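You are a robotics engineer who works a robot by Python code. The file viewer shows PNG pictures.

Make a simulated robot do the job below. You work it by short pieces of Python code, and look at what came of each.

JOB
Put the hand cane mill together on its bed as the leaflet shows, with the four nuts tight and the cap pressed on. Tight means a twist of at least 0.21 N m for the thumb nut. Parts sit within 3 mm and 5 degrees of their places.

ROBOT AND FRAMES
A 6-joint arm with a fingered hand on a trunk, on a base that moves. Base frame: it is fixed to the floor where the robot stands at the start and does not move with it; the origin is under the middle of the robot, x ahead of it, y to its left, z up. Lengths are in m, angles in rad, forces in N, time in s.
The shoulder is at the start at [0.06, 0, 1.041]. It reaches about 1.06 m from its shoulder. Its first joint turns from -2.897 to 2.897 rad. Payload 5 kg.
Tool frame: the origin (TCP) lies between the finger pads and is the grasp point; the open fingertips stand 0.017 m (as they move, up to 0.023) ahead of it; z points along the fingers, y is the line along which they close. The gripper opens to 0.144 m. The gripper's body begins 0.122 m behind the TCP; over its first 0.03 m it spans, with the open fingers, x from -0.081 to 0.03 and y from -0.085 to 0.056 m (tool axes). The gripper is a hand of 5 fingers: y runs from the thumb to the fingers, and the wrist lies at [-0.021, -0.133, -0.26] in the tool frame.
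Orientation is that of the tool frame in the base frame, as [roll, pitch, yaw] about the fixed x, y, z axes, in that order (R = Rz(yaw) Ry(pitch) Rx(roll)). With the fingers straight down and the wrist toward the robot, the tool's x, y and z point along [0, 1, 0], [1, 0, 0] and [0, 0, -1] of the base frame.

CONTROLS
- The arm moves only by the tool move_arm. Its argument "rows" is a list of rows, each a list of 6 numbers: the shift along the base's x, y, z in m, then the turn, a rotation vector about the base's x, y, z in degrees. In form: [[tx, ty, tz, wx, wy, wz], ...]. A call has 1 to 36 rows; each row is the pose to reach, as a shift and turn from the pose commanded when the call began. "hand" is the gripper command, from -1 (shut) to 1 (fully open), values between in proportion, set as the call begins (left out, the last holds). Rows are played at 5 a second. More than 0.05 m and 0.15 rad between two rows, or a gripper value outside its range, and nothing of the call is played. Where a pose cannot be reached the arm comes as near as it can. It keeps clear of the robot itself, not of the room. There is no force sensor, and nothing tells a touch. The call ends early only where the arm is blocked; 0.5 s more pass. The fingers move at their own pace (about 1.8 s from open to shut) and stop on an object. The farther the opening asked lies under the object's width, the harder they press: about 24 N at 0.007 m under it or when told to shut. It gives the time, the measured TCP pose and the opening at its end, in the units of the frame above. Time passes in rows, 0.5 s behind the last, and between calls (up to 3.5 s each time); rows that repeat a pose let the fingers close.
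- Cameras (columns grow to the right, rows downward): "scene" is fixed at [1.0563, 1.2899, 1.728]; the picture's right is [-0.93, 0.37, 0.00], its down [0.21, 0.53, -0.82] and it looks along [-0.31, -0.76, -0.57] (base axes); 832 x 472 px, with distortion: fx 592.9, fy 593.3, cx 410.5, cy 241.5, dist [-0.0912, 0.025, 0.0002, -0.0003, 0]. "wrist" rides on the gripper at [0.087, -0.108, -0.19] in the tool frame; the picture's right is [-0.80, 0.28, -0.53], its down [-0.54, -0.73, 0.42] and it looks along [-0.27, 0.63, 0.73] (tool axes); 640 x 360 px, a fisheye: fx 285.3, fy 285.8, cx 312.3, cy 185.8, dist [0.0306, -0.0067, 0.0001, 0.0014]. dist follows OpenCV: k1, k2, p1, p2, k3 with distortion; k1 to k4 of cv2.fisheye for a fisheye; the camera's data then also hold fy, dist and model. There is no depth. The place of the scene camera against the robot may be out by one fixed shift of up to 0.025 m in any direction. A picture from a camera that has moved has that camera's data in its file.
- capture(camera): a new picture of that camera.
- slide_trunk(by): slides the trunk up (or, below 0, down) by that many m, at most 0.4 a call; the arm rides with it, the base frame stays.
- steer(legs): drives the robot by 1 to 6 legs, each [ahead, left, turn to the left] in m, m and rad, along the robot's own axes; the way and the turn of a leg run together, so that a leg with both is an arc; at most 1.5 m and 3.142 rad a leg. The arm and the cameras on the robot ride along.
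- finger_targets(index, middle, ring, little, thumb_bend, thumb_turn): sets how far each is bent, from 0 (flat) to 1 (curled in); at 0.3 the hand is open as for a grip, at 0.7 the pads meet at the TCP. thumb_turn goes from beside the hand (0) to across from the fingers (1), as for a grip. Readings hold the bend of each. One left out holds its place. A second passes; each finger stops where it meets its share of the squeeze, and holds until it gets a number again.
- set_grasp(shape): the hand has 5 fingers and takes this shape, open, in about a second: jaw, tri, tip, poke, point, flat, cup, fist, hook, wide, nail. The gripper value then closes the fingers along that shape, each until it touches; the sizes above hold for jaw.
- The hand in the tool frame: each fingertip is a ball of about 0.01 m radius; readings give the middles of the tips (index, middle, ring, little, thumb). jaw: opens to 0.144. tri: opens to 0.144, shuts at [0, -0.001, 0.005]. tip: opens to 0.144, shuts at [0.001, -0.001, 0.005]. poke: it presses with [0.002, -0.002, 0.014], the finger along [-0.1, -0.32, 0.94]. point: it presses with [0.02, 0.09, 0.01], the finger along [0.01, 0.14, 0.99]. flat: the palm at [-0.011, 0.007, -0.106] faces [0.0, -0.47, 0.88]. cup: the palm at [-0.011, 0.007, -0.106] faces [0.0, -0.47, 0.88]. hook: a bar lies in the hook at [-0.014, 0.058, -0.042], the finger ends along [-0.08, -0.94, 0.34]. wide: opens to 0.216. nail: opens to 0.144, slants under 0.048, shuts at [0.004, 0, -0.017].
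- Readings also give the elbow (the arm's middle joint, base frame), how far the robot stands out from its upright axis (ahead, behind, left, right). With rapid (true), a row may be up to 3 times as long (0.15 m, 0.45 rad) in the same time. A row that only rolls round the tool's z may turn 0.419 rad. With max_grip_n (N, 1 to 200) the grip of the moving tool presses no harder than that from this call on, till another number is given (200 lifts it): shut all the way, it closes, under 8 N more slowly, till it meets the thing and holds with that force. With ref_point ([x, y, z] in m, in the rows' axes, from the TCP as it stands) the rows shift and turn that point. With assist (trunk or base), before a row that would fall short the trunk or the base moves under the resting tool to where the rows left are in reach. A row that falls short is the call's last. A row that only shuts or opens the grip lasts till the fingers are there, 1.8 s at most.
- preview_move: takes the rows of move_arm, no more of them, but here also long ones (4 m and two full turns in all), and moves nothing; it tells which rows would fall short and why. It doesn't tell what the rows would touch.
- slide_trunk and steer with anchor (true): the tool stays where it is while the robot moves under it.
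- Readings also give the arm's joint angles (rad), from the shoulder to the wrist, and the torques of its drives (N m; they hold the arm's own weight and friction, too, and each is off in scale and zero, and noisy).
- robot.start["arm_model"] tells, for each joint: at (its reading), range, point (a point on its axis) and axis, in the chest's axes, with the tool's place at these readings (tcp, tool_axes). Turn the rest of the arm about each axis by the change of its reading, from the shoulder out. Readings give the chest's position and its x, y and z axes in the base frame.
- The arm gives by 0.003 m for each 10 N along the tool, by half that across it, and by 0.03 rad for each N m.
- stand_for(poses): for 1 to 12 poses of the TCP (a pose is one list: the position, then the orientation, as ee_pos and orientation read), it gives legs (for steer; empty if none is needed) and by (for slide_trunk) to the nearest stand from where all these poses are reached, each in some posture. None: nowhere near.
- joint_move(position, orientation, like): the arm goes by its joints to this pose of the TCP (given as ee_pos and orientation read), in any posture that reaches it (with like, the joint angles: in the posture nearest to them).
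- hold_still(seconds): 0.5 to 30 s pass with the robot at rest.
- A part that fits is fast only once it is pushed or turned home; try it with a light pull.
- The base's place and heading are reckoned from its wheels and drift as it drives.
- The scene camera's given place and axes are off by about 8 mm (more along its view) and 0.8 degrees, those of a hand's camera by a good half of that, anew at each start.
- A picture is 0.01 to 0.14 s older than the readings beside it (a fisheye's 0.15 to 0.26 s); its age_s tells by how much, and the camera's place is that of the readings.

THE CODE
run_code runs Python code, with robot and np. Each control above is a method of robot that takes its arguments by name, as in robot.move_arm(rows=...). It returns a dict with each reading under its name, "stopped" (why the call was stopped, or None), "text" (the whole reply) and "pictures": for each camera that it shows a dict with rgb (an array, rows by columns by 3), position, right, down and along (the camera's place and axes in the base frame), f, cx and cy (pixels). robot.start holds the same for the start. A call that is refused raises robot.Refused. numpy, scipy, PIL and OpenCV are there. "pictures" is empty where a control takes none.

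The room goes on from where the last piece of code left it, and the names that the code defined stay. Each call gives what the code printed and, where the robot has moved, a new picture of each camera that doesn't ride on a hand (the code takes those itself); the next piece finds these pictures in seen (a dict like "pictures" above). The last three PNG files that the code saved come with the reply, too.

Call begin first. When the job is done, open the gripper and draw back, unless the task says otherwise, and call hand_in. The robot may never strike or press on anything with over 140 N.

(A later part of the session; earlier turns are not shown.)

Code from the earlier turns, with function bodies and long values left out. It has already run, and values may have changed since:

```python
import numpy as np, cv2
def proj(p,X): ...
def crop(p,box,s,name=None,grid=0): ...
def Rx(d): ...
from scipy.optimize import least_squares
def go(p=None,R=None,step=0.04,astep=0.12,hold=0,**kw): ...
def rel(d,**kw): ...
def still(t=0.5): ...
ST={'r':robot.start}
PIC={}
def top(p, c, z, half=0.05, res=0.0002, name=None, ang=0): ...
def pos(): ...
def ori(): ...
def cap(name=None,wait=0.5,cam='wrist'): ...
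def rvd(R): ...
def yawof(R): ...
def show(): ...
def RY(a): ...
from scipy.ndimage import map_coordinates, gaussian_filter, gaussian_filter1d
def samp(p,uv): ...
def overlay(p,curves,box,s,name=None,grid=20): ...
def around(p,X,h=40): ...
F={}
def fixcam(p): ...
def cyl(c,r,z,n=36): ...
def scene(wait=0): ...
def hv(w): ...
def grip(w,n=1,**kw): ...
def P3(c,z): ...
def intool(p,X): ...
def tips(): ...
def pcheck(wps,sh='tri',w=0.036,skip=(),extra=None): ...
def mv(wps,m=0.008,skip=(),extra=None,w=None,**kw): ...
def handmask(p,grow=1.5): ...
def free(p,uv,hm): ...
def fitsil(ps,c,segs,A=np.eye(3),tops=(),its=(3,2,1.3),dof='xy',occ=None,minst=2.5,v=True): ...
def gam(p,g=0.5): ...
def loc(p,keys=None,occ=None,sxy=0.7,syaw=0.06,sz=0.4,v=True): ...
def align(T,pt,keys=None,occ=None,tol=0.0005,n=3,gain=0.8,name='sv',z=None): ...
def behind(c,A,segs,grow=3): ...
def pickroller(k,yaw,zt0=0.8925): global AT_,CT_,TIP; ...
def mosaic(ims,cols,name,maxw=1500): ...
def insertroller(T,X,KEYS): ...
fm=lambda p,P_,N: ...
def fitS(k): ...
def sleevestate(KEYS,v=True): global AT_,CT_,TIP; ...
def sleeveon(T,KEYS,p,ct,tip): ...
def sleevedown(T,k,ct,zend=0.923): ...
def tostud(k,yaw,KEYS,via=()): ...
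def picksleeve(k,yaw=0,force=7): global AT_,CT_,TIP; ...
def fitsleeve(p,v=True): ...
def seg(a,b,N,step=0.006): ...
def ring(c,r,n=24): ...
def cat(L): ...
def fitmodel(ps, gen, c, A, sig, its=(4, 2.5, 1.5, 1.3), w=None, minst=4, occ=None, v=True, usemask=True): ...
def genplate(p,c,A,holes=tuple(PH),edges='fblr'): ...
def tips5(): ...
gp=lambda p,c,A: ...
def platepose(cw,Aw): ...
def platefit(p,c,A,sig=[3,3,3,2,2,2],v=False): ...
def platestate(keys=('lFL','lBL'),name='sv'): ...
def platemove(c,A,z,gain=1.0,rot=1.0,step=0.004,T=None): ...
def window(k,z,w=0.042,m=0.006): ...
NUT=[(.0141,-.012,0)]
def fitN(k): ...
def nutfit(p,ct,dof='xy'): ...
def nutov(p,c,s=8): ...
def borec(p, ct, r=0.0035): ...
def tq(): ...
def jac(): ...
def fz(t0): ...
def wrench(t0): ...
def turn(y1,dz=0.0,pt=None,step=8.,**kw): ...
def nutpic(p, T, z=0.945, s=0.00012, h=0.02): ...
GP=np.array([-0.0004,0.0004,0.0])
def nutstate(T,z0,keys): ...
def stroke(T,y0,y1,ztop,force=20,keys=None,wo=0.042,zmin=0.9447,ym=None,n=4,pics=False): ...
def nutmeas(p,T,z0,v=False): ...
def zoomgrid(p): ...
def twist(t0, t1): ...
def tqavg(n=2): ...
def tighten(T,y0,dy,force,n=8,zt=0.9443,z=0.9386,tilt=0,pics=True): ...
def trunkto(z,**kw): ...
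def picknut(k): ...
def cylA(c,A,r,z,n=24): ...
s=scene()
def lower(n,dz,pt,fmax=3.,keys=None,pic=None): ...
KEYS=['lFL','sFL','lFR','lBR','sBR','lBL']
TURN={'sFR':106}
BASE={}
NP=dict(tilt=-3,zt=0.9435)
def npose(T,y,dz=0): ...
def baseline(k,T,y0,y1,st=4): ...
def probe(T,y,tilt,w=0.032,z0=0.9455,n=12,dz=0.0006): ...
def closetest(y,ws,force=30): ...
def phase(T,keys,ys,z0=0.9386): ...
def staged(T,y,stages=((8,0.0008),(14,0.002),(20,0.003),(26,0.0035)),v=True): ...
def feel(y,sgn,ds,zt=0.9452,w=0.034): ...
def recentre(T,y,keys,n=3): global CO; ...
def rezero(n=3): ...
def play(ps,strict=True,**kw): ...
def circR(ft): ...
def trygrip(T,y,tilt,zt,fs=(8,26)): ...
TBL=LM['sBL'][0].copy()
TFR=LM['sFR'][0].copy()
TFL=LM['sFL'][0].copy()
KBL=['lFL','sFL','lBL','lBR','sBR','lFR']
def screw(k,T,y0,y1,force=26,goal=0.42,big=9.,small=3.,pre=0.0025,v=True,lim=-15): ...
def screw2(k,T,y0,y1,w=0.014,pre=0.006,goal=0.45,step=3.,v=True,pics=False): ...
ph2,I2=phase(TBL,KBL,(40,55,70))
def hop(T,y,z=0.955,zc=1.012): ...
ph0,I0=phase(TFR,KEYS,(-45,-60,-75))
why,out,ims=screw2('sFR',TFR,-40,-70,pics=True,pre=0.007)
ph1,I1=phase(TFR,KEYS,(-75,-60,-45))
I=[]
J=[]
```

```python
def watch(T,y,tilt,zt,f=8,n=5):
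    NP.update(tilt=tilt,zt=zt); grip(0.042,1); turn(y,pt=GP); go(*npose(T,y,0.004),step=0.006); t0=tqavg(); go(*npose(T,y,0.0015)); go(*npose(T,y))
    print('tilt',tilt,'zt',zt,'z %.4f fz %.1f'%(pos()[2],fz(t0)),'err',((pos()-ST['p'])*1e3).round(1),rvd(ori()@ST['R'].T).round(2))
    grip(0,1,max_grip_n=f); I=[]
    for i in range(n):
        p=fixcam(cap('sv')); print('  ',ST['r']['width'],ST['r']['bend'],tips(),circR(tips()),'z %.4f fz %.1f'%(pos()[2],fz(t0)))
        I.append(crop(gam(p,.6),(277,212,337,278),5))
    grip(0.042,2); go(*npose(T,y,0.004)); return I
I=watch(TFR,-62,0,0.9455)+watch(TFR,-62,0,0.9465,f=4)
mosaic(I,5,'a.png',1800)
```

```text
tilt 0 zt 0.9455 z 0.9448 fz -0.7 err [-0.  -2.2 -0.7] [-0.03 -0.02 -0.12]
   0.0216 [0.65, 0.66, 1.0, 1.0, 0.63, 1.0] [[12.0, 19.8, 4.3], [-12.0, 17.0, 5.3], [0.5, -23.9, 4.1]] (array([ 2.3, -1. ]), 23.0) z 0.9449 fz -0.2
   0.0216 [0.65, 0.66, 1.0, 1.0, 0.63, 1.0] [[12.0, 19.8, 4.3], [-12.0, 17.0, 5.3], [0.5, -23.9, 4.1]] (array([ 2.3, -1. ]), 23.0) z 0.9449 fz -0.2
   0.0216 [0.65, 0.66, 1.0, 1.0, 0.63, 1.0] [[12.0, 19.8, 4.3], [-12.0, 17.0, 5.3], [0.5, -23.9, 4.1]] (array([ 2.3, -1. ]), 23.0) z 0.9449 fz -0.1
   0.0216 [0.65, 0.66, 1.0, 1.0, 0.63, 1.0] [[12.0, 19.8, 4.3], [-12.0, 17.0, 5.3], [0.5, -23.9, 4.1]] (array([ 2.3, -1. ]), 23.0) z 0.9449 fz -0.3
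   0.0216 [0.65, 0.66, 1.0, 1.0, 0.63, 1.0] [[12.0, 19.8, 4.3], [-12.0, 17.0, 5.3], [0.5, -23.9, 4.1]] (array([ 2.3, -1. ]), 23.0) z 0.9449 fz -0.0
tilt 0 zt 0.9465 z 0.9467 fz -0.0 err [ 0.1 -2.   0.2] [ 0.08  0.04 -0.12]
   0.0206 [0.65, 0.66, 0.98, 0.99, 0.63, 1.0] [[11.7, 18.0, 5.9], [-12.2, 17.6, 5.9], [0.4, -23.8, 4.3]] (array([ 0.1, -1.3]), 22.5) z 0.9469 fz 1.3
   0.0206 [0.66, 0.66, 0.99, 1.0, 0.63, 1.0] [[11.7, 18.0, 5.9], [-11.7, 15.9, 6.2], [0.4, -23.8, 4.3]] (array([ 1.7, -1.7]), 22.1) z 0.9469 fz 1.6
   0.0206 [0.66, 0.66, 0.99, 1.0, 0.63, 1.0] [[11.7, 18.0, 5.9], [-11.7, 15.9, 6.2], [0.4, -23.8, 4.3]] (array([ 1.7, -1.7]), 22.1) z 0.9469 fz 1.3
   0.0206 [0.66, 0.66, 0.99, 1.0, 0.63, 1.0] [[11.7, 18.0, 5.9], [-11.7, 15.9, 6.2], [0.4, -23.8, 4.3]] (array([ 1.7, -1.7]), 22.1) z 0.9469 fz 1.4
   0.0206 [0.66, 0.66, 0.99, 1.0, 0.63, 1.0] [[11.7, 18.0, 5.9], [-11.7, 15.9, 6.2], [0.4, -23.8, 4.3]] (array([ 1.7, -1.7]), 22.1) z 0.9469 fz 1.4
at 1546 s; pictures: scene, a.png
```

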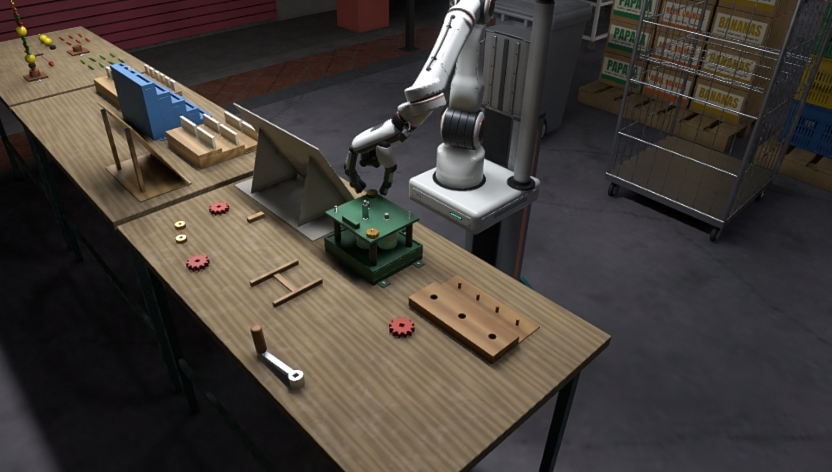

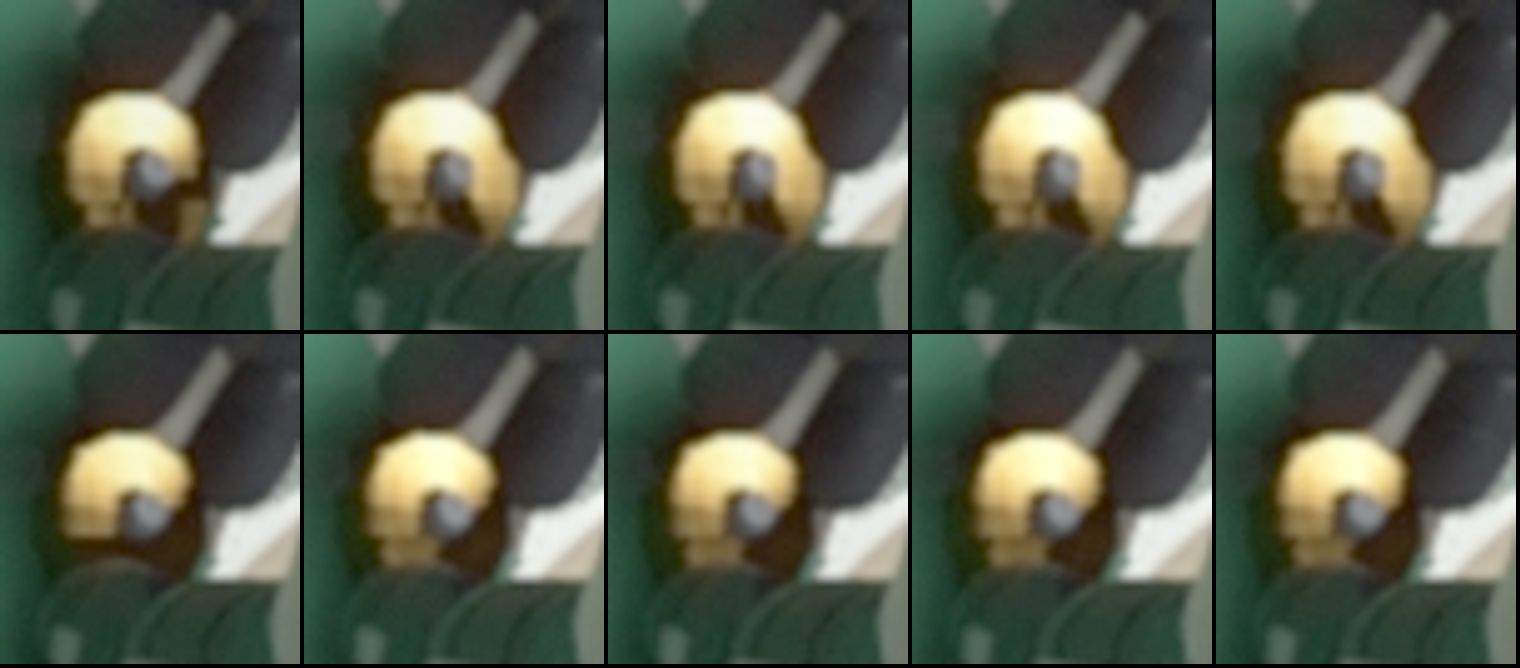

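```python
rezero(); NP.update(tilt=-1,zt=0.9455)
ph0,I0=phase(TFR,KEYS,(-66,-60))
go(*npose(TFR,-37,0.004)); baseline('sFR',TFR,-40,-76,3); show()
why,out,ims=screw2('sFR',TFR,-40,-70,pics=True,pre=0.005); rezero()
ph1,I1=phase(TFR,KEYS,(-66,-60))
mosaic(I0+I1+ims,6,'a.png',1800)
```

```text
rezero [-1.  -1.4  0.5] [ 0.01 -0.04 -0.15]
   phase 28.1 [(0.9393, 29.4, 0.17), (0.9403, 25.4, 0.09)]
baseline rms [0.221 0.29  0.048 0.272 0.056 0.071 0.032]
t 1560.2 pos [ 0.5852 -0.2296  0.9488] err mm [0.7 0.1 0.3] rot err [-0.15  0.08  0.47] yaw -75.5 w 0.0425 q [-0.46 -0.11  0.    2.13 -1.14  1.6   1.53] 
  -40 (-40.1) twist -0.06 F [-2.1 -1.1 -6.4] z 0.9451 w 0.0156 thumb [1.7, -19.7, 4.5] (array([-1.2,  0. ]), 20.0)
  -43 (-43.0) twist -0.10 F [  0.6   1.3 -10.1] z 0.9460 w 0.0143 thumb [1.0, -19.4, 3.7] (array([0.3, 0.8]), 20.2)
  -46 (-46.1) twist -0.04 F [  3.4   1.8 -11.1] z 0.9439 w 0.0157 thumb [-0.3, -19.2, 3.8] (array([-1. ,  0.4]), 19.6)
  -49 (-48.8) twist -0.15 F [  2.4   1.1 -12.7] z 0.9438 w 0.0154 thumb [-1.2, -19.0, 3.8] (array([-0.6,  0.7]), 19.7)
  -52 (-51.8) twist -0.02 F [ 1.3 -0.8 -9.7] z 0.9443 w 0.0124 thumb [0.2, -20.0, 3.5] (array([-0. , -0.3]), 19.7)
  -55 (-54.6) twist -0.05 F [  1.7   0.5 -13.5] z 0.9453 w 0.0127 thumb [-0.9, -20.6, 4.1] (array([-0.8, -0.4]), 20.2)
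  -58 (-57.7) twist -0.10 F [  2.3  -0.1 -15.6] z 0.9438 w 0.0156 thumb [-1.3, -20.4, 4.1] (array([-0.7,  0.5]), 20.9)
  -61 (-60.5) twist 0.03 F [ 0.2  0.4 -9.2] z 0.9438 w 0.0131 thumb [-0.7, -19.3, 4.3] (array([-1. ,  0.3]), 19.6)
  -64 (-63.8) twist -0.08 F [  1.3  -0.5 -16.7] z 0.9443 w 0.0141 thumb [-0.8, -21.1, 4.1] (array([-1.1, -0.6]), 20.5)
  -67 (-66.7) twist -0.11 F [  1.8  -0.3 -12.1] z 0.9442 w 0.0155 thumb [-0.8, -20.0, 4.5] (array([-0.5,  0.5]), 20.5)
  -70 (-69.7) twist 0.02 F [  1.3  -0.  -10.5] z 0.9444 w 0.0126 thumb [-0.8, -20.0, 4.5] (array([-1. , -0.6]), 19.4)
end turned 30 [-0.06 -0.1  -0.04 -0.15 -0.02 -0.05 -0.1   0.03 -0.08 -0.11  0.02]
rezero [ 0.   0.3 -0.3] [-0.07  0.18  0.28]
   phase 3.2 [(0.9389, 0.9, 0.12), (0.9361, 8.0, 0.06)]
at 1587 s; pictures: scene, a.png
```

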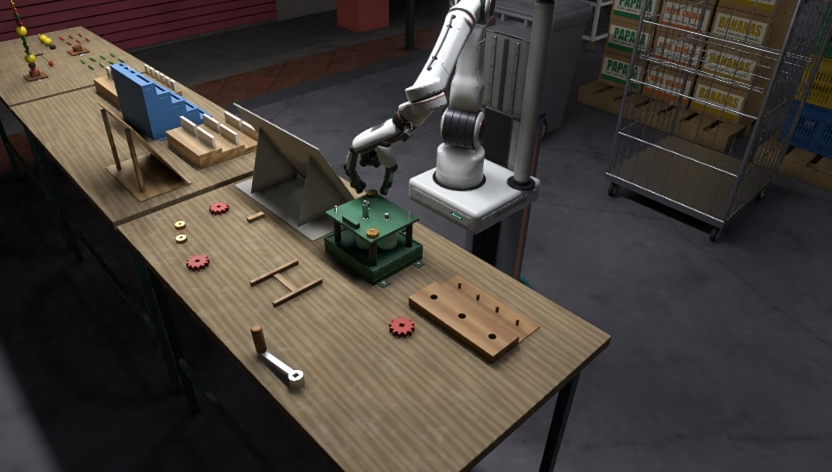

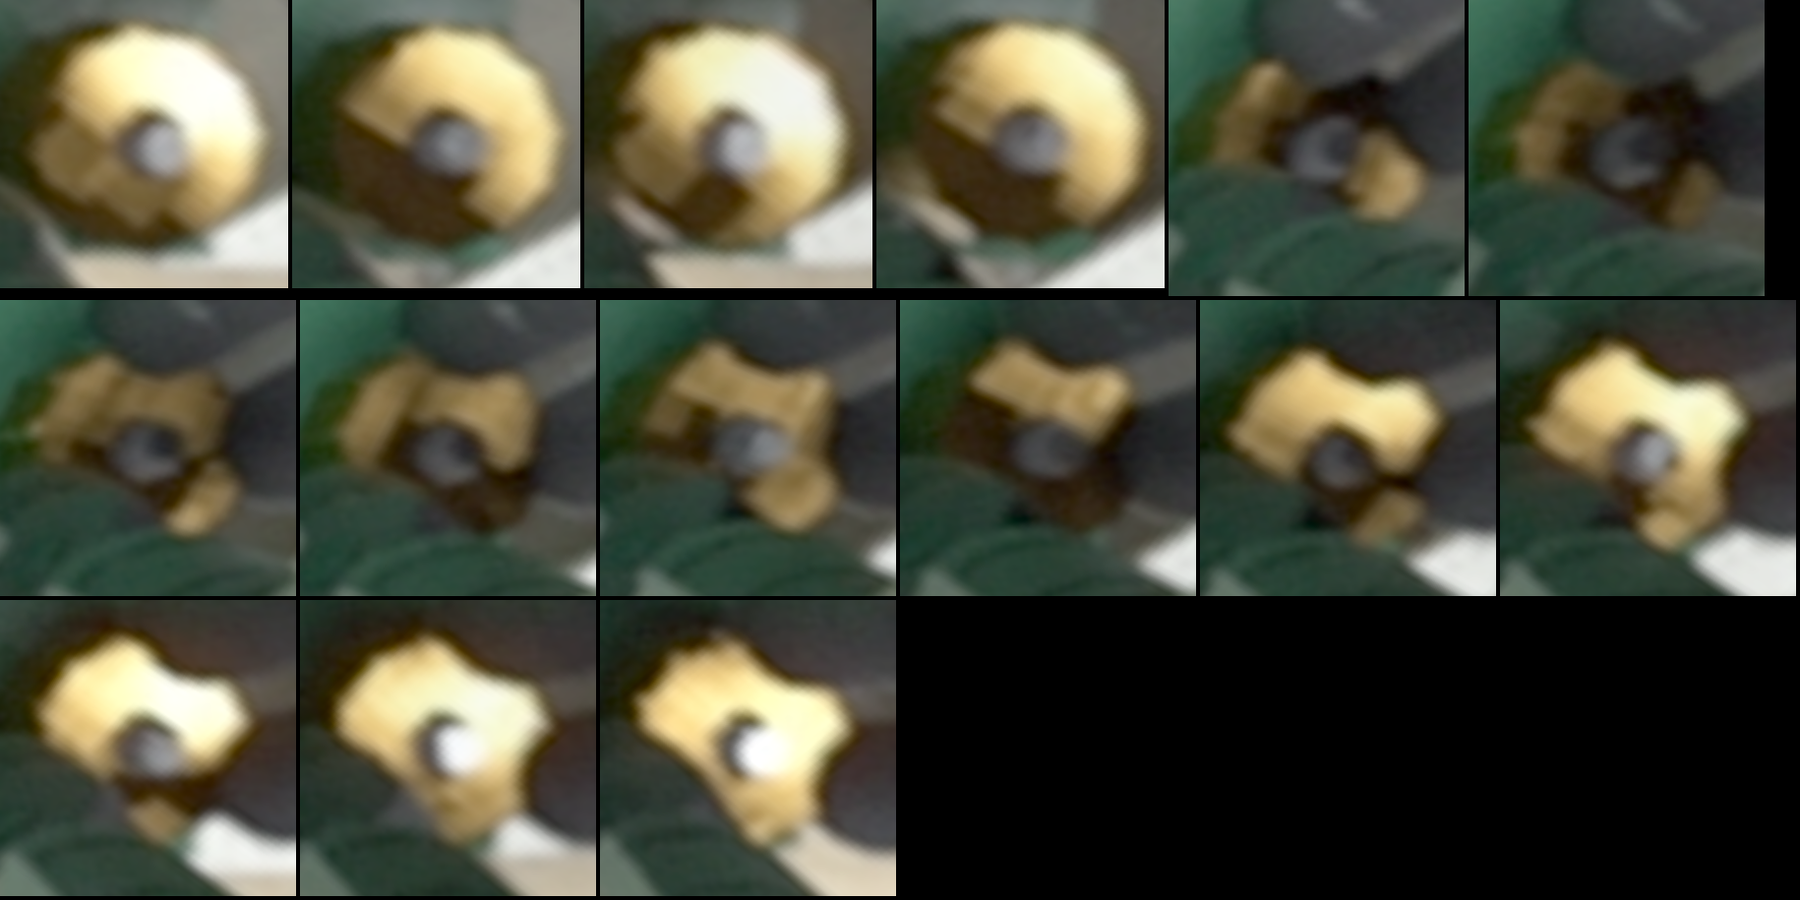

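```python
def outline(p,T,z=0.9385,v=False):
    # radial edge of the top face by the drop in yellowness (R - B), then circle + 12th harmonic
    a=np.radians(np.arange(0,360,2.)); rs=np.arange(10.5,17.01,0.1)*1e-3; N=np.c_[np.cos(a),np.sin(a),0*a]
    uv=proj(p,P3(T,z)+N[:,None,:]*rs[None,:,None]); im=samp(p,uv); Y=im[...,0]*0.7+im[...,1]*0.3
    g=-gaussian_filter1d(Y,3,axis=1,order=1); i=g.argmax(1); st=g.max(1); r=rs[i]*1e3
    ok=(st>max(1.5,0.4*np.percentile(st,80)))&(i>3)&(i<len(rs)-4)&free(p,uv[np.arange(len(a)),i],handmask(p,-1))
    M=np.c_[a*0+1,np.cos(a),np.sin(a),np.cos(2*a),np.sin(2*a),np.cos(12*a),np.sin(12*a)]
    s=least_squares(lambda x:np.r_[(M@x-r)[ok],x[3:5]*2],[13.5,0,0,0,0,0,0],loss='cauchy',f_scale=0.2); x=s.x
    return np.degrees(np.arctan2(x[6],x[5]))/12%30,np.hypot(x[5],x[6]),int(ok.sum()),(a,r,ok,M@x)
def phase2(T,keys,ys,dz=0.955):
    Z=0; I=[]; out=[]
    for y in ys:
        go(P3(T,dz),RY(y),astep=0.12); p=loc(fixcam(cap('sv')),keys,v=False); ph,am,n,_=outline(p,T); Z+=n*am*np.exp(1j*np.radians(ph*12)); out.append((round(float(ph),1),round(float(am),2),n))
        I.append(top(gam(p,.8),T,0.9385,0.019,0.00013))
    ph=np.degrees(np.angle(Z))/12%30; print('   phase %.1f'%ph,out); return ph,I
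ph,I=phase2(TFR,KEYS,(-58,-62,-66,-70,-74,-78)); mosaic(I,6,'a.png',1800)
```

```text
phase 6.4 [(4.7, 0.08, 98), (5.8, 0.12, 107), (7.9, 0.21, 109), (8.4, 0.15, 104), (9.2, 0.12, 160), (1.2, 0.16, 146)]
at 1593 s; pictures: scene, a.png
```

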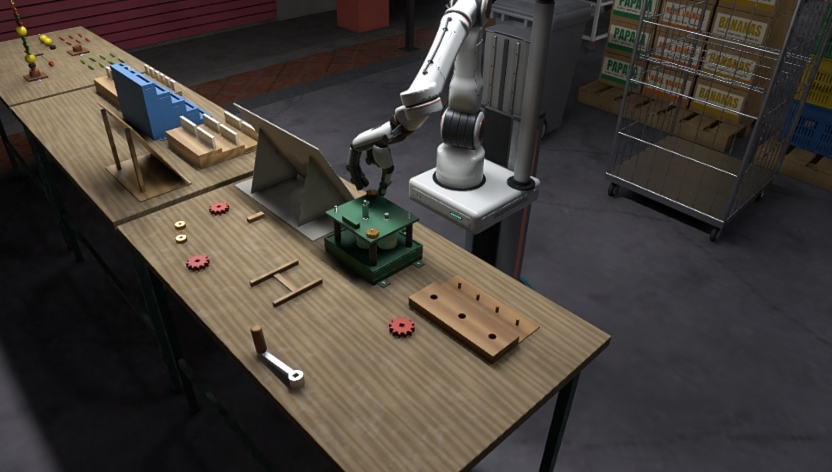

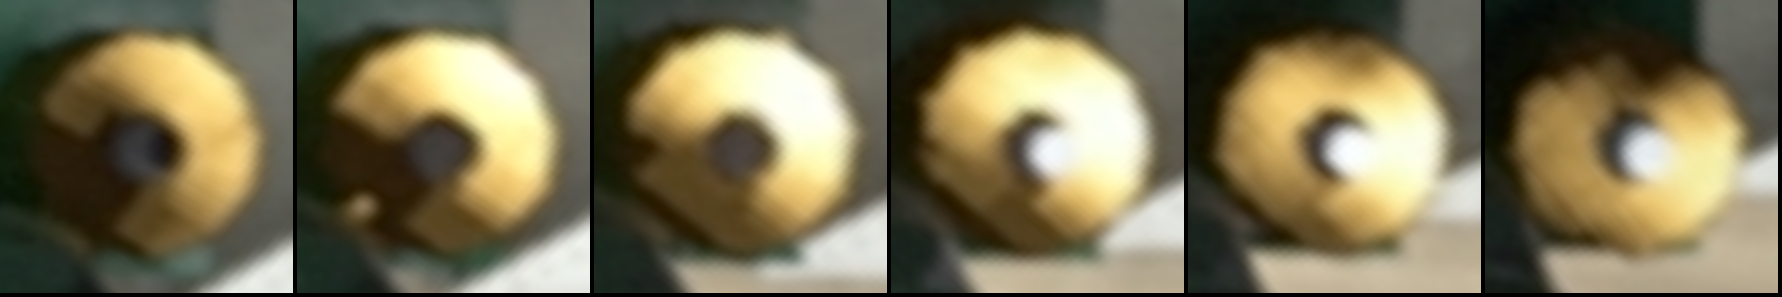

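```python
def state(t0=None,n=2):
    L=[]
    for i in range(n):
        still(0.5); L.append((ST['r']['width'],circR(tips())[1],round(float(pos()[2]),4))+((round(fz(t0),1),) if t0 is not None else ()))
    return L
NP.update(tilt=0,zt=0.9457); y=-52
turn(y,pt=GP); go(*npose(TFR,y,0.004),step=0.006); go(*npose(TFR,y,0.0015)); go(*npose(TFR,y)); t0=tqavg(); show()
for f in (4,8,12,16,20):
    grip(0,1,max_grip_n=f); L=state(t0); print(f,L,tips())
    if L[-1][1]<20.8: break
grip(0.042,2); go(*npose(TFR,y,0.004))
```

```text
t 1596.6 pos [ 0.5833 -0.2303  0.9454] err mm [-1.  -0.6 -0.3] rot err [ 0.11  0.01 -0.33] yaw -52.3 w 0.0418 q [-0.42 -0.28  0.    2.29 -1.07  1.27  1.31] 
4 [(0.0195, 22.7, 0.9465, 2.7), (0.0194, 22.7, 0.9465, 2.6)] [[12.3, 19.0, 6.6], [-11.4, 19.8, 4.8], [0.1, -22.6, 5.1]]
8 [(0.0192, 23.1, 0.9466, 2.8), (0.0192, 23.1, 0.9466, 2.8)] [[12.5, 17.2, 6.4], [-12.5, 20.1, 6.3], [0.1, -23.5, 4.2]]
12 [(0.0208, 22.5, 0.9463, 1.4), (0.0208, 22.5, 0.9463, 1.3)] [[12.5, 17.2, 6.4], [-13.0, 19.7, 5.4], [0.4, -22.4, 4.4]]
16 [(0.0208, 22.2, 0.9463, 0.8), (0.0208, 22.2, 0.9463, 0.8)] [[12.5, 17.2, 6.4], [-11.8, 19.3, 4.4], [0.4, -22.4, 4.4]]
20 [(0.0181, 21.6, 0.9468, 1.5), (0.0189, 21.4, 0.9468, -1.4)] [[12.2, 17.0, 6.3], [-13.3, 18.1, 4.4], [-0.3, -20.9, 3.7]]
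at 1608 s; pictures: scene
```

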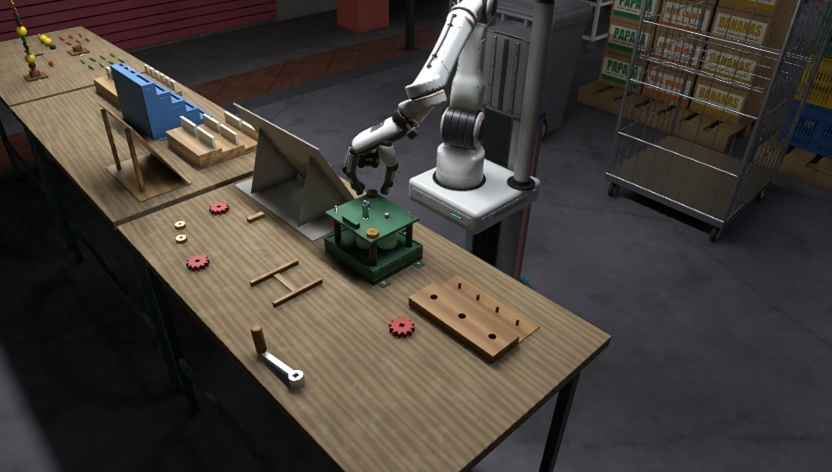

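```python
def screw3(k,T,y0,y1,fs=(4,10,16),pre=0.001,goal=0.45,step=3.,v=True,pics=False,Rmin=20.3):
    turn(y0+3,pt=GP,step=7); go(*npose(T,y0+3,0.003),step=0.006); go(*npose(T,y0,0.001)); go(*npose(T,y0))
    for i,f in enumerate(fs):
        grip(0,1,max_grip_n=f)
        if i: go(*npose(T,y0,-pre*i/(len(fs)-1)),step=0.001)
    y=y0; out=[]; why='end'; ims=[]
    while True:
        wr=np.mean([twist(BASE[k](y),t)[0] for t in (tq(),(still(0.5),tq())[1])],0); tw=-wr[5]; ft=tips(); out.append(tw); R_=circR(ft)[1]
        if v: print('  %.0f (%.1f) twist %.2f'%(y,yawof(ori()),tw),'F',wr[:3].round(1),'z %.4f'%pos()[2],'w',ST['r']['width'],'thumb',ft[2],R_)
        if pics: ims.append(top(gam(fixcam(cap('sv',wait=0)),.6),T,0.9386,0.021,0.00014))
        if ST['r']['width']<0.0155 or abs(ft[2][0])>8.5: why='grip lost'; break
        if len(out)>2 and (out[-1]+out[-2])/2-out[0]>=goal: why='goal'; break
        if y<=y1+0.1: break
        y=max(y1,y-step); go(*npose(T,y,-pre),astep=0.08)
    play([npose(T,y,-pre*0.4),npose(T,y,0),npose(T,y,0.002)],hand=hv(0.042)); grip(0.042,2); rel([0,0,0.003])
    print(why,'turned %.0f'%(y0-y),np.round(out,2)); TURN[k]=TURN.get(k,0)+y0-y
    return why,out,ims
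NP.update(tilt=0,zt=0.9454)
why,out,ims=screw3('sFR',TFR,-46,-64,pics=True)
ph,I=phase2(TFR,KEYS,(-58,-62,-66,-70,-74)); mosaic(I+ims,6,'a.png',1800)
```

```text
-46 (-46.0) twist -0.11 F [-1.4 -0.5 -3. ] z 0.9454 w 0.0192 thumb [-0.2, -21.9, 4.2] 22.3
  -49 (-48.9) twist -0.04 F [-1.9 -0.1 -2.5] z 0.9454 w 0.0187 thumb [-0.2, -21.9, 4.2] 22.0
  -52 (-51.9) twist 0.01 F [-2.6 -0.2 -3.2] z 0.9453 w 0.0186 thumb [-0.5, -22.2, 3.4] 22.1
  -55 (-55.1) twist 0.07 F [-1.8  0.4 -2.9] z 0.9453 w 0.018 thumb [-2.3, -21.6, 3.9] 21.4
  -58 (-57.8) twist 0.11 F [-0.9 -0.6 -3.5] z 0.9454 w 0.0184 thumb [-2.1, -21.2, 4.2] 21.5
  -61 (-60.4) twist 0.19 F [-1.3 -0.  -4. ] z 0.9470 w 0.0175 thumb [-1.2, -21.6, 4.0] 21.6
  -64 (-63.4) twist 0.17 F [-2.6 -1.4 -5.7] z 0.9469 w 0.0188 thumb [-0.4, -20.9, 3.0] 21.5
end turned 18 [-0.11 -0.04  0.01  0.07  0.11  0.19  0.17]
   phase 6.6 [(5.4, 0.13, 100), (3.9, 0.14, 108), (7.2, 0.14, 107), (10.5, 0.14, 108), (6.5, 0.16, 160)]
at 1629 s; pictures: scene, a.png
```

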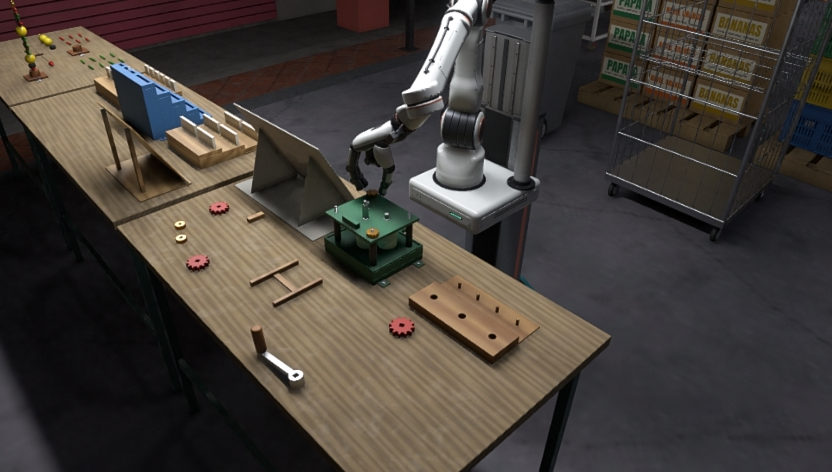

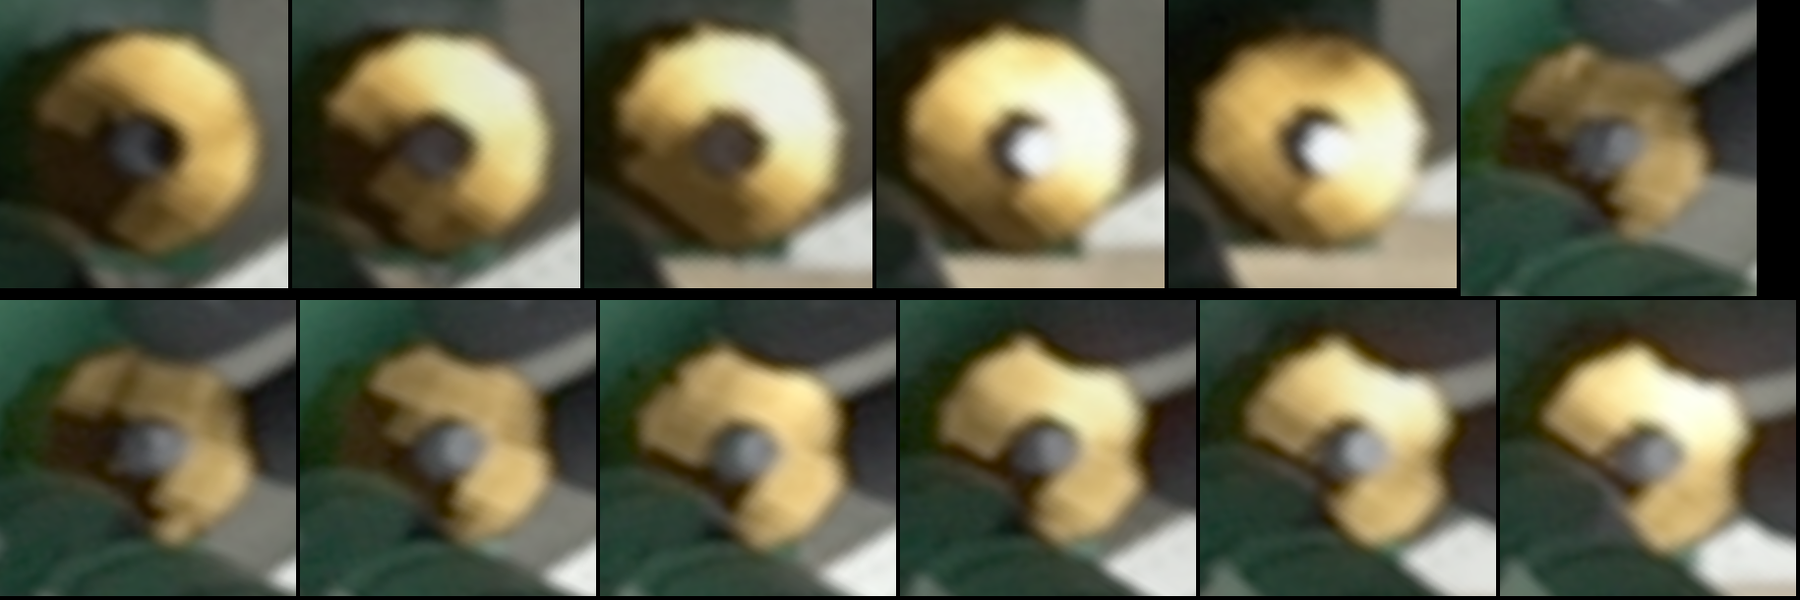

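```python
rezero(); NP.update(tilt=0,zt=0.9454)
why,out,ims=screw3('sFR',TFR,-46,-70,fs=(4,10,15,19),pre=0.003,goal=0.42)
ph,I=phase2(TFR,KEYS,(-58,-62,-66,-70,-74)); mosaic(I,6,'a.png',1800)
```

```text
rezero [-0.9 -0.  -0.3] [-0.08 -0.15 -0.19]
  -46 (-45.9) twist -0.09 F [-0.5 -1.5 -5.5] z 0.9452 w 0.0215 thumb [0.4, -22.1, 3.9] 22.0
  -49 (-48.8) twist -0.00 F [ 0.3  1.2 -4.8] z 0.9449 w 0.0215 thumb [-1.9, -21.4, 2.9] 22.2
  -52 (-51.5) twist 0.03 F [-2.1 -0.4 -4.9] z 0.9450 w 0.0207 thumb [-0.6, -21.9, 3.7] 22.4
  -55 (-54.3) twist 0.09 F [-1.2 -0.  -5.3] z 0.9449 w 0.0207 thumb [-2.2, -21.9, 3.7] 22.1
  -58 (-57.4) twist 0.18 F [-1.   0.1 -5. ] z 0.9451 w 0.0193 thumb [-2.2, -21.9, 3.7] 22.1
  -61 (-60.6) twist 0.22 F [-0.7 -0.8 -5. ] z 0.9452 w 0.0205 thumb [0.0, -20.9, 3.6] 21.1
  -64 (-63.0) twist 0.27 F [-1.6 -1.1 -6.1] z 0.9453 w 0.0202 thumb [-0.4, -20.9, 3.4] 21.2
  -67 (-66.3) twist 0.26 F [-2.1 -1.5 -7.8] z 0.9456 w 0.0201 thumb [0.0, -21.2, 2.3] 21.3
  -70 (-69.1) twist 0.28 F [-2.1 -1.3 -8.1] z 0.9457 w 0.0201 thumb [-1.2, -20.5, 3.0] 21.0
end turned 24 [-0.09 -0.    0.03  0.09  0.18  0.22  0.27  0.26  0.28]
   phase 6.1 [(6.8, 0.17, 96), (6.5, 0.13, 113), (6.0, 0.19, 104), (7.1, 0.13, 105), (4.7, 0.15, 154)]
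at 1657 s; pictures: scene, a.png
```

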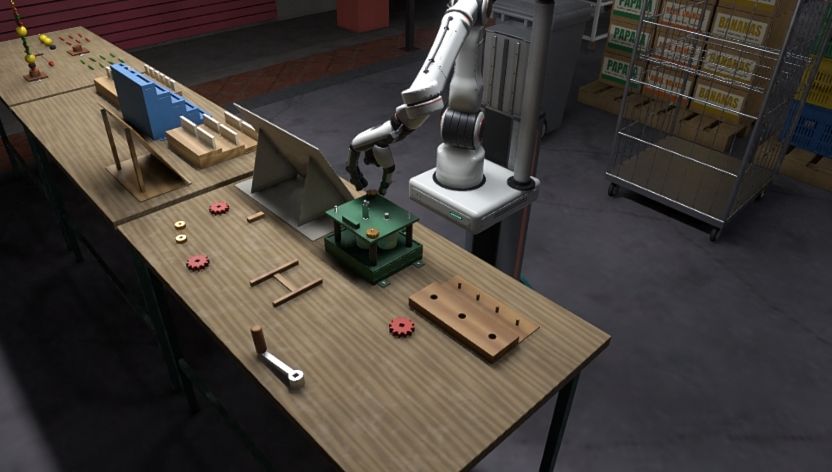

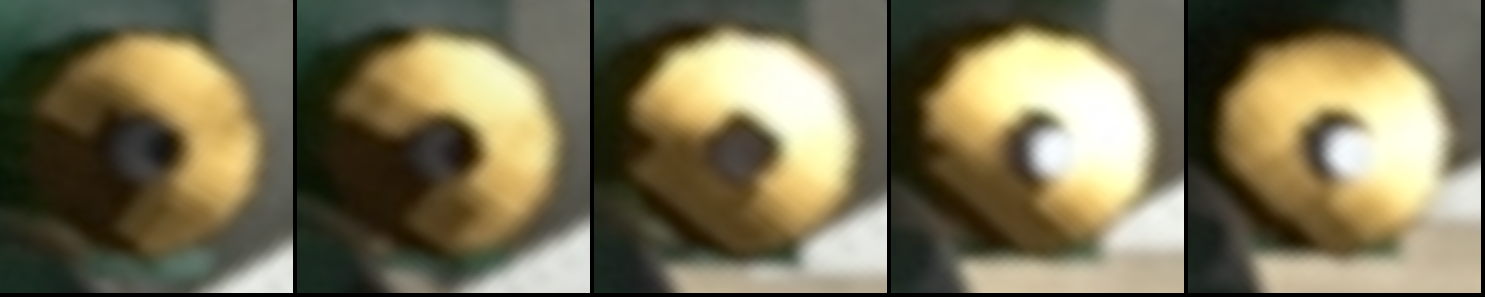

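```python
mv([(P3(TFR,1.0),RY(-70)),((0.61,-0.17,1.01),RY(-25))],m=0.002,skip=('nFR','sFR'),step=0.025)
trunkto(1.18); grip(0.044,1)
k='n2'
wps=[((0.85,-0.3,1.17),RY(-25)),(P3(F[k],1.10),RY(-28)),(P3(F[k],0.87),RY(-28))]
print(pcheck(wps,'tri',0.044))
mv(wps,step=0.03); show()
p=fixcam(cap('hv')); c=fitN(k)(p); print(c,F[k])
s=scene()
mosaic([overlay(gam(p,.6),[cyl(c,.0141,c[2],24),cyl(c,.0141,c[2]-.012,24),cyl(c,.004,c[2],10)],around(p,c,40),6), crop(gam(p,.7),(0,0,640,360),1.5),crop(gam(s,.7),(130,20,430,270),3)],2,'a.png')
```

```text
rezero [-0.1  0.   0.3] [ 0.06  0.01 -0.06]
chest [ 0.1242 -0.2728  1.1787] pos [ 0.609  -0.1709  1.1955]
((0.0455, 'n2'), 0.0, 0.071, 0.53, 2.15, array([ 0.34,  1.16,  0.  ,  0.89, -0.33,  0.53,  0.16]))
t 1671.7 pos [ 0.9928 -0.5617  0.8709] err mm [ 0.9 -0.2  0.9] rot err [-0.14  0.11 -0.03] yaw -28.0 w 0.0408 q [ 0.34  1.15  0.    0.9  -0.33  0.54  0.15] 
[ 0.9917 -0.5636  0.8113] [ 0.9919 -0.5615  0.8113]
at 1672 s; pictures: scene, a.png
```

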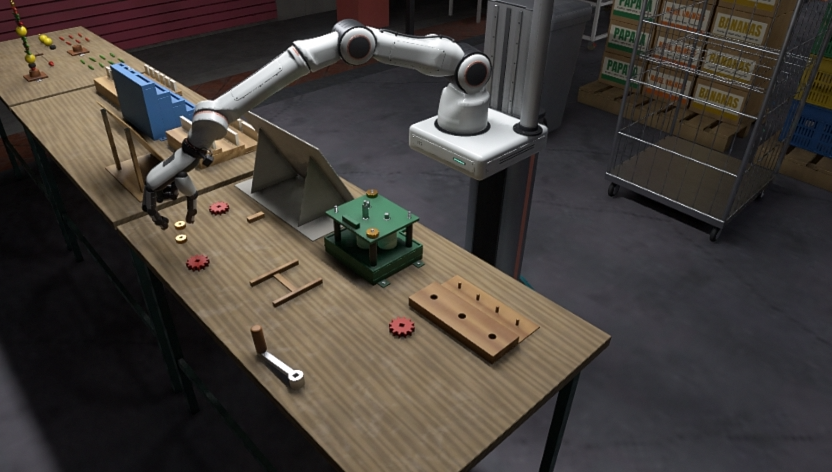

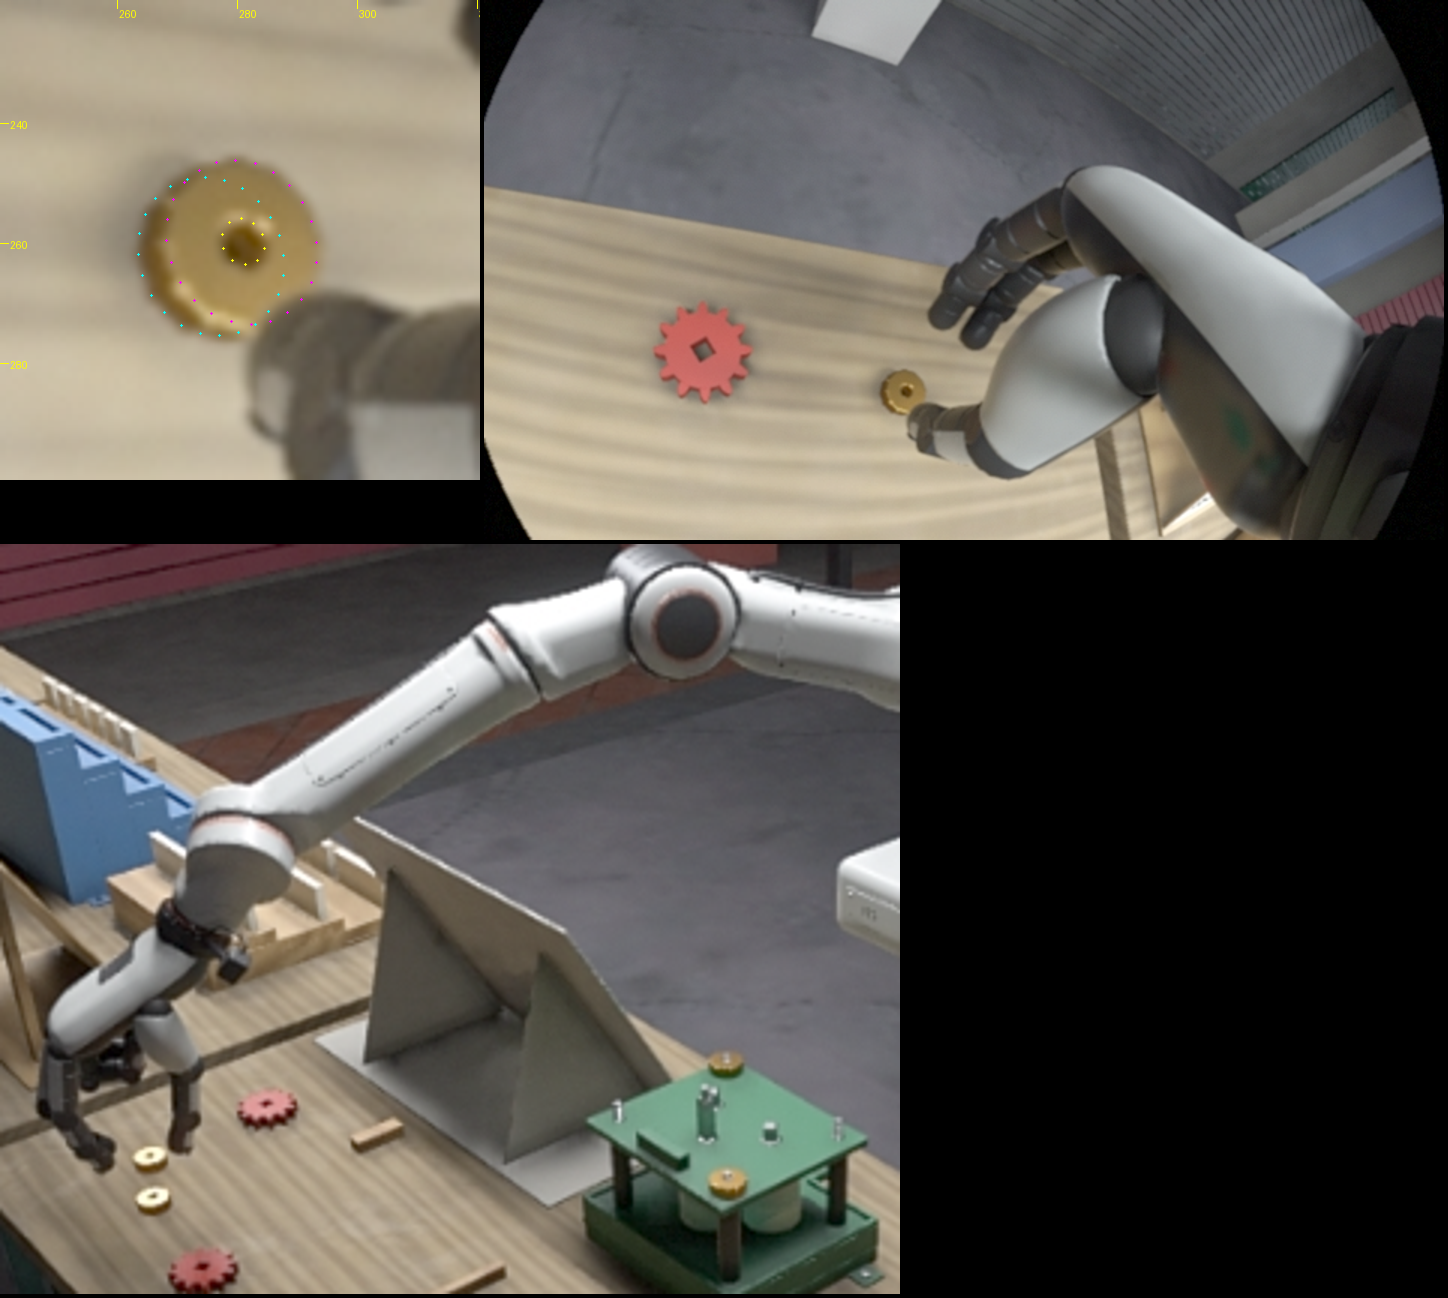

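```python
PIC['gBv']=p; F['n2']=c
print(pcheck([(P3(c,0.8175),RY(-28))],'tri',0.044,skip=('table','n2')))
ct=picknut('n2'); show()
p=fixcam(cap('hv')); c,A,pts=fitsil(p,p['tp']+p['tR']@ct,NUT,tops=[(.004,0)],dof='xyab'); print(intool(p,c)*1e3, rvd(ST['R'].T@A@ST['R']),intool(p,c-A[:,2]*0.012)*1e3)
```

```text
((0.0388, 'n1'), 0.0, 0.032, 0.47, 0.9, array([ 0.34,  1.24,  0.  ,  0.86, -0.34,  0.47,  0.2 ]))
  part [ 0.9917 -0.5635  0.8113] in tool [-1.9  0.6 59.9] move [ -1.3  -1.5 -39.2]
  part [ 0.9927 -0.5633  0.8113] in tool [ 1.2  1.2 20.2] move [  0.9   1.1 -13.8]
  part [ 0.9927 -0.5644  0.8113] in tool [-1.5  1.7  7.1] move [ 0.2 -1.6 -0.6]
  part [ 0.9928 -0.5636  0.8113] in tool [-0.5  1.   6.8] move [ 0.  -0.3 -0.3]
0.0177 [[12.4, 17.0, 5.9], [-12.4, 19.9, 6.0], [0.1, -24.0, 3.2]]
  nut in tool [-0.74  0.05  6.2 ] bore [-1.51 -1.14  6.2 ] 0.3 0.77
0.0189 [[12.6, 16.8, 4.9], [-12.4, 19.9, 6.0], [-0.2, -22.9, 5.1]]
t 1679.8 pos [ 0.9931 -0.5624  0.8473] err mm [1.3 0.7 0.7] rot err [ 0.02  0.16 -0.03] yaw -28.0 w 0.0189 q [ 0.34  1.19  0.    0.88 -0.33  0.51  0.17] 
  fit [ 0.9905 -0.5634  0.8411] tilt [ 1.7 -6.4] res 0.36 n 35
[-1.4823 -0.7822  6.2028] [-4.8279  4.4881  0.0274] [-0.5288  0.2544 18.1198]
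at 1680 s; pictures: scene, a.png
```

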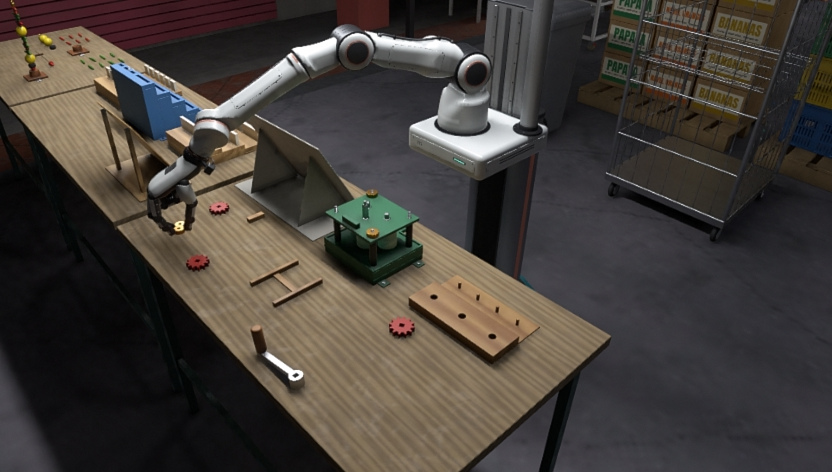

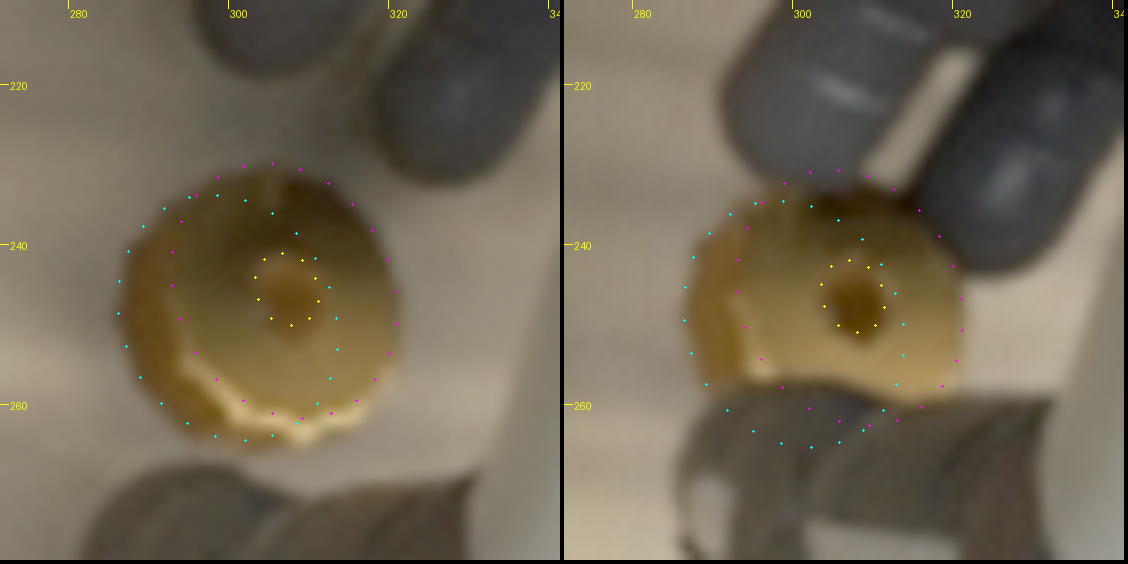

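```python
def heldnut(n=1,v=True):
    p=fixcam(cap('sv')); c,A,pts=fitsil(p,p['tp']+p['tR']@ct,NUT,tops=[(.004,0)],dof='xyab',v=False)
    out=np.r_[intool(p,c)*1e3, rvd(ST['R'].T@A@ST['R'])[:2],intool(p,c-A[:,2]*0.012)*1e3]
    if v: print('  top',out[:3].round(1),'tilt',out[3:5].round(1),'bottom',out[5:].round(1),ST['r']['width'])
    return out,nutov(p,c,5)
wps=[(P3(F['n2'],1.12),RY(-28)),((0.85,-0.3,1.19),RY(-20)),((0.62,-0.12,1.21),RY(-10))]
print(pcheck(wps,'tri',0.02)); mv(wps,step=0.03); trunkto(0.99)
H=[]; I=[]
for y,P_ in ((20,(0.57,-0.03,1.0)),(70,(0.57,-0.03,0.99)),(118,(0.57,-0.05,0.99))):
    mv([(np.array(P_),RY(y))],step=0.02,astep=0.1); h,im=heldnut(); H.append(h); I.append(im)
mosaic(I,3,'a.png'); print(np.mean(H,0)); show()
```

```text
((0.0435, 'table'), 0.0, 0.065, 0.51, 2.11, array([-0.49, -0.31,  0.  ,  2.11, -0.78,  1.01,  0.63]))
rezero [-0.   0.3 -0.4] [ 0.05  0.06 -0.05]
chest [ 0.1251 -0.2722  0.9944] pos [ 0.6201 -0.1209  1.0245]
  top [-0.4 -1.5  6.2] tilt [ 0.1 -5.1] bottom [-1.5 -1.5 18.2] 0.0173
  top [-1.1 -1.7  6.2] tilt [-11.4   3.1] bottom [-0.5  0.6 17.9] 0.0179
  top [-0.3 -1.5  6.2] tilt [-8.7 -3.4] bottom [-1.   0.4 18. ] 0.0179
[-0.6031 -1.5658  6.2032 -6.6977 -1.7949 -0.9799 -0.1391 18.0483]
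t 1700.8 pos [ 0.5702 -0.0512  0.9896] err mm [ 0.2 -1.2 -0.4] rot err [-0.29 -0.02 -0.26] yaw 117.7 w 0.0179 q [-0.25  0.11  0.    1.78  0.08  1.75 -2.49]
at 1701 s; pictures: scene, a.png
```

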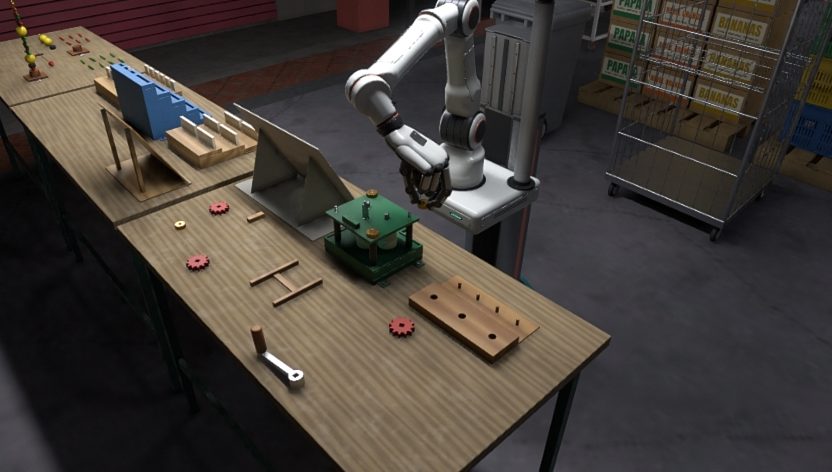

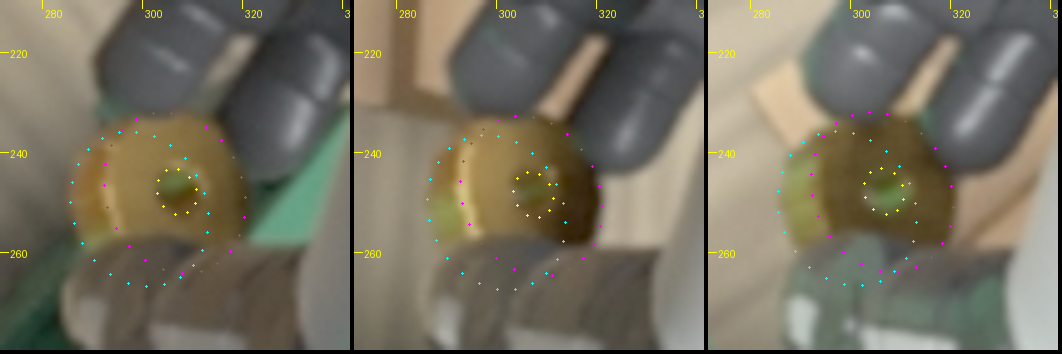

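```python
T=TFL; TILT=Rx(4.5); cb_=np.array([-0.0009,0.0,0.0181]); R=RY(116)@TILT
wps=[(P3(T,0.965)-R@cb_,R),(P3(T,0.947)-R@cb_,R)]
print(pcheck(wps,'tri',0.02)); mv(wps,m=0.004,step=0.015)
KFL=['lFL','lFR','lBR','sBR','lBL','sBL','sFR']
p,X=align(T,cb_,KFL,z=0.9455)
c,A,pts=fitsil(p,p['tp']+p['tR']@ct,NUT,tops=[(.004,0)],dof='xyab'); print('bottom',c-A[:,2]*0.012,'T',T,tips())
s=scene()
mosaic([overlay(gam(p,.6),[cylA(c,A,.0141,0),cylA(c,A,.0141,-.012),cyl(T,.004,T[2],10)],(262,210,342,290),7),overlay(gam(s,.6),[cylA(c,A,.0141,0),cylA(c,A,.0141,-.012),cyl(T,.004,T[2],10)],around(s,T,20),14),crop(gam(p,.7),(0,0,640,360),1.5)],2,'a.png',1700)
```

```text
((0.0152, 'sFL'), 0.0, 0.151, 1.68, 1.82, array([-0.21,  0.11,  0.  ,  1.82,  0.05,  1.68, -2.48]))
  loc [ 0.51 -0.12 -0.18  0.03  0.   -0.02] {'lFR': 0.12, 'sBL': 0.12}
  point [ 0.5872 -0.0864  0.9465] off mm [-1.92 -0.2  -0.96]
  loc [-0.31  0.31 -0.74  0.03  0.01  0.  ] {'lFR': 0.17, 'sBL': 0.18}
  point [ 0.5851 -0.0863  0.946 ] off mm [ 0.18 -0.25 -0.46]
  fit [ 0.5849 -0.0853  0.9578] tilt [0.6 5. ] res 0.28 n 29
bottom [ 0.5838 -0.0852  0.9459] T [ 0.5853 -0.0866  0.9428] [[12.2, 16.3, 6.4], [-12.6, 18.0, 5.6], [0.4, -22.5, 3.6]]
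at 1704 s; pictures: scene, a.png
```

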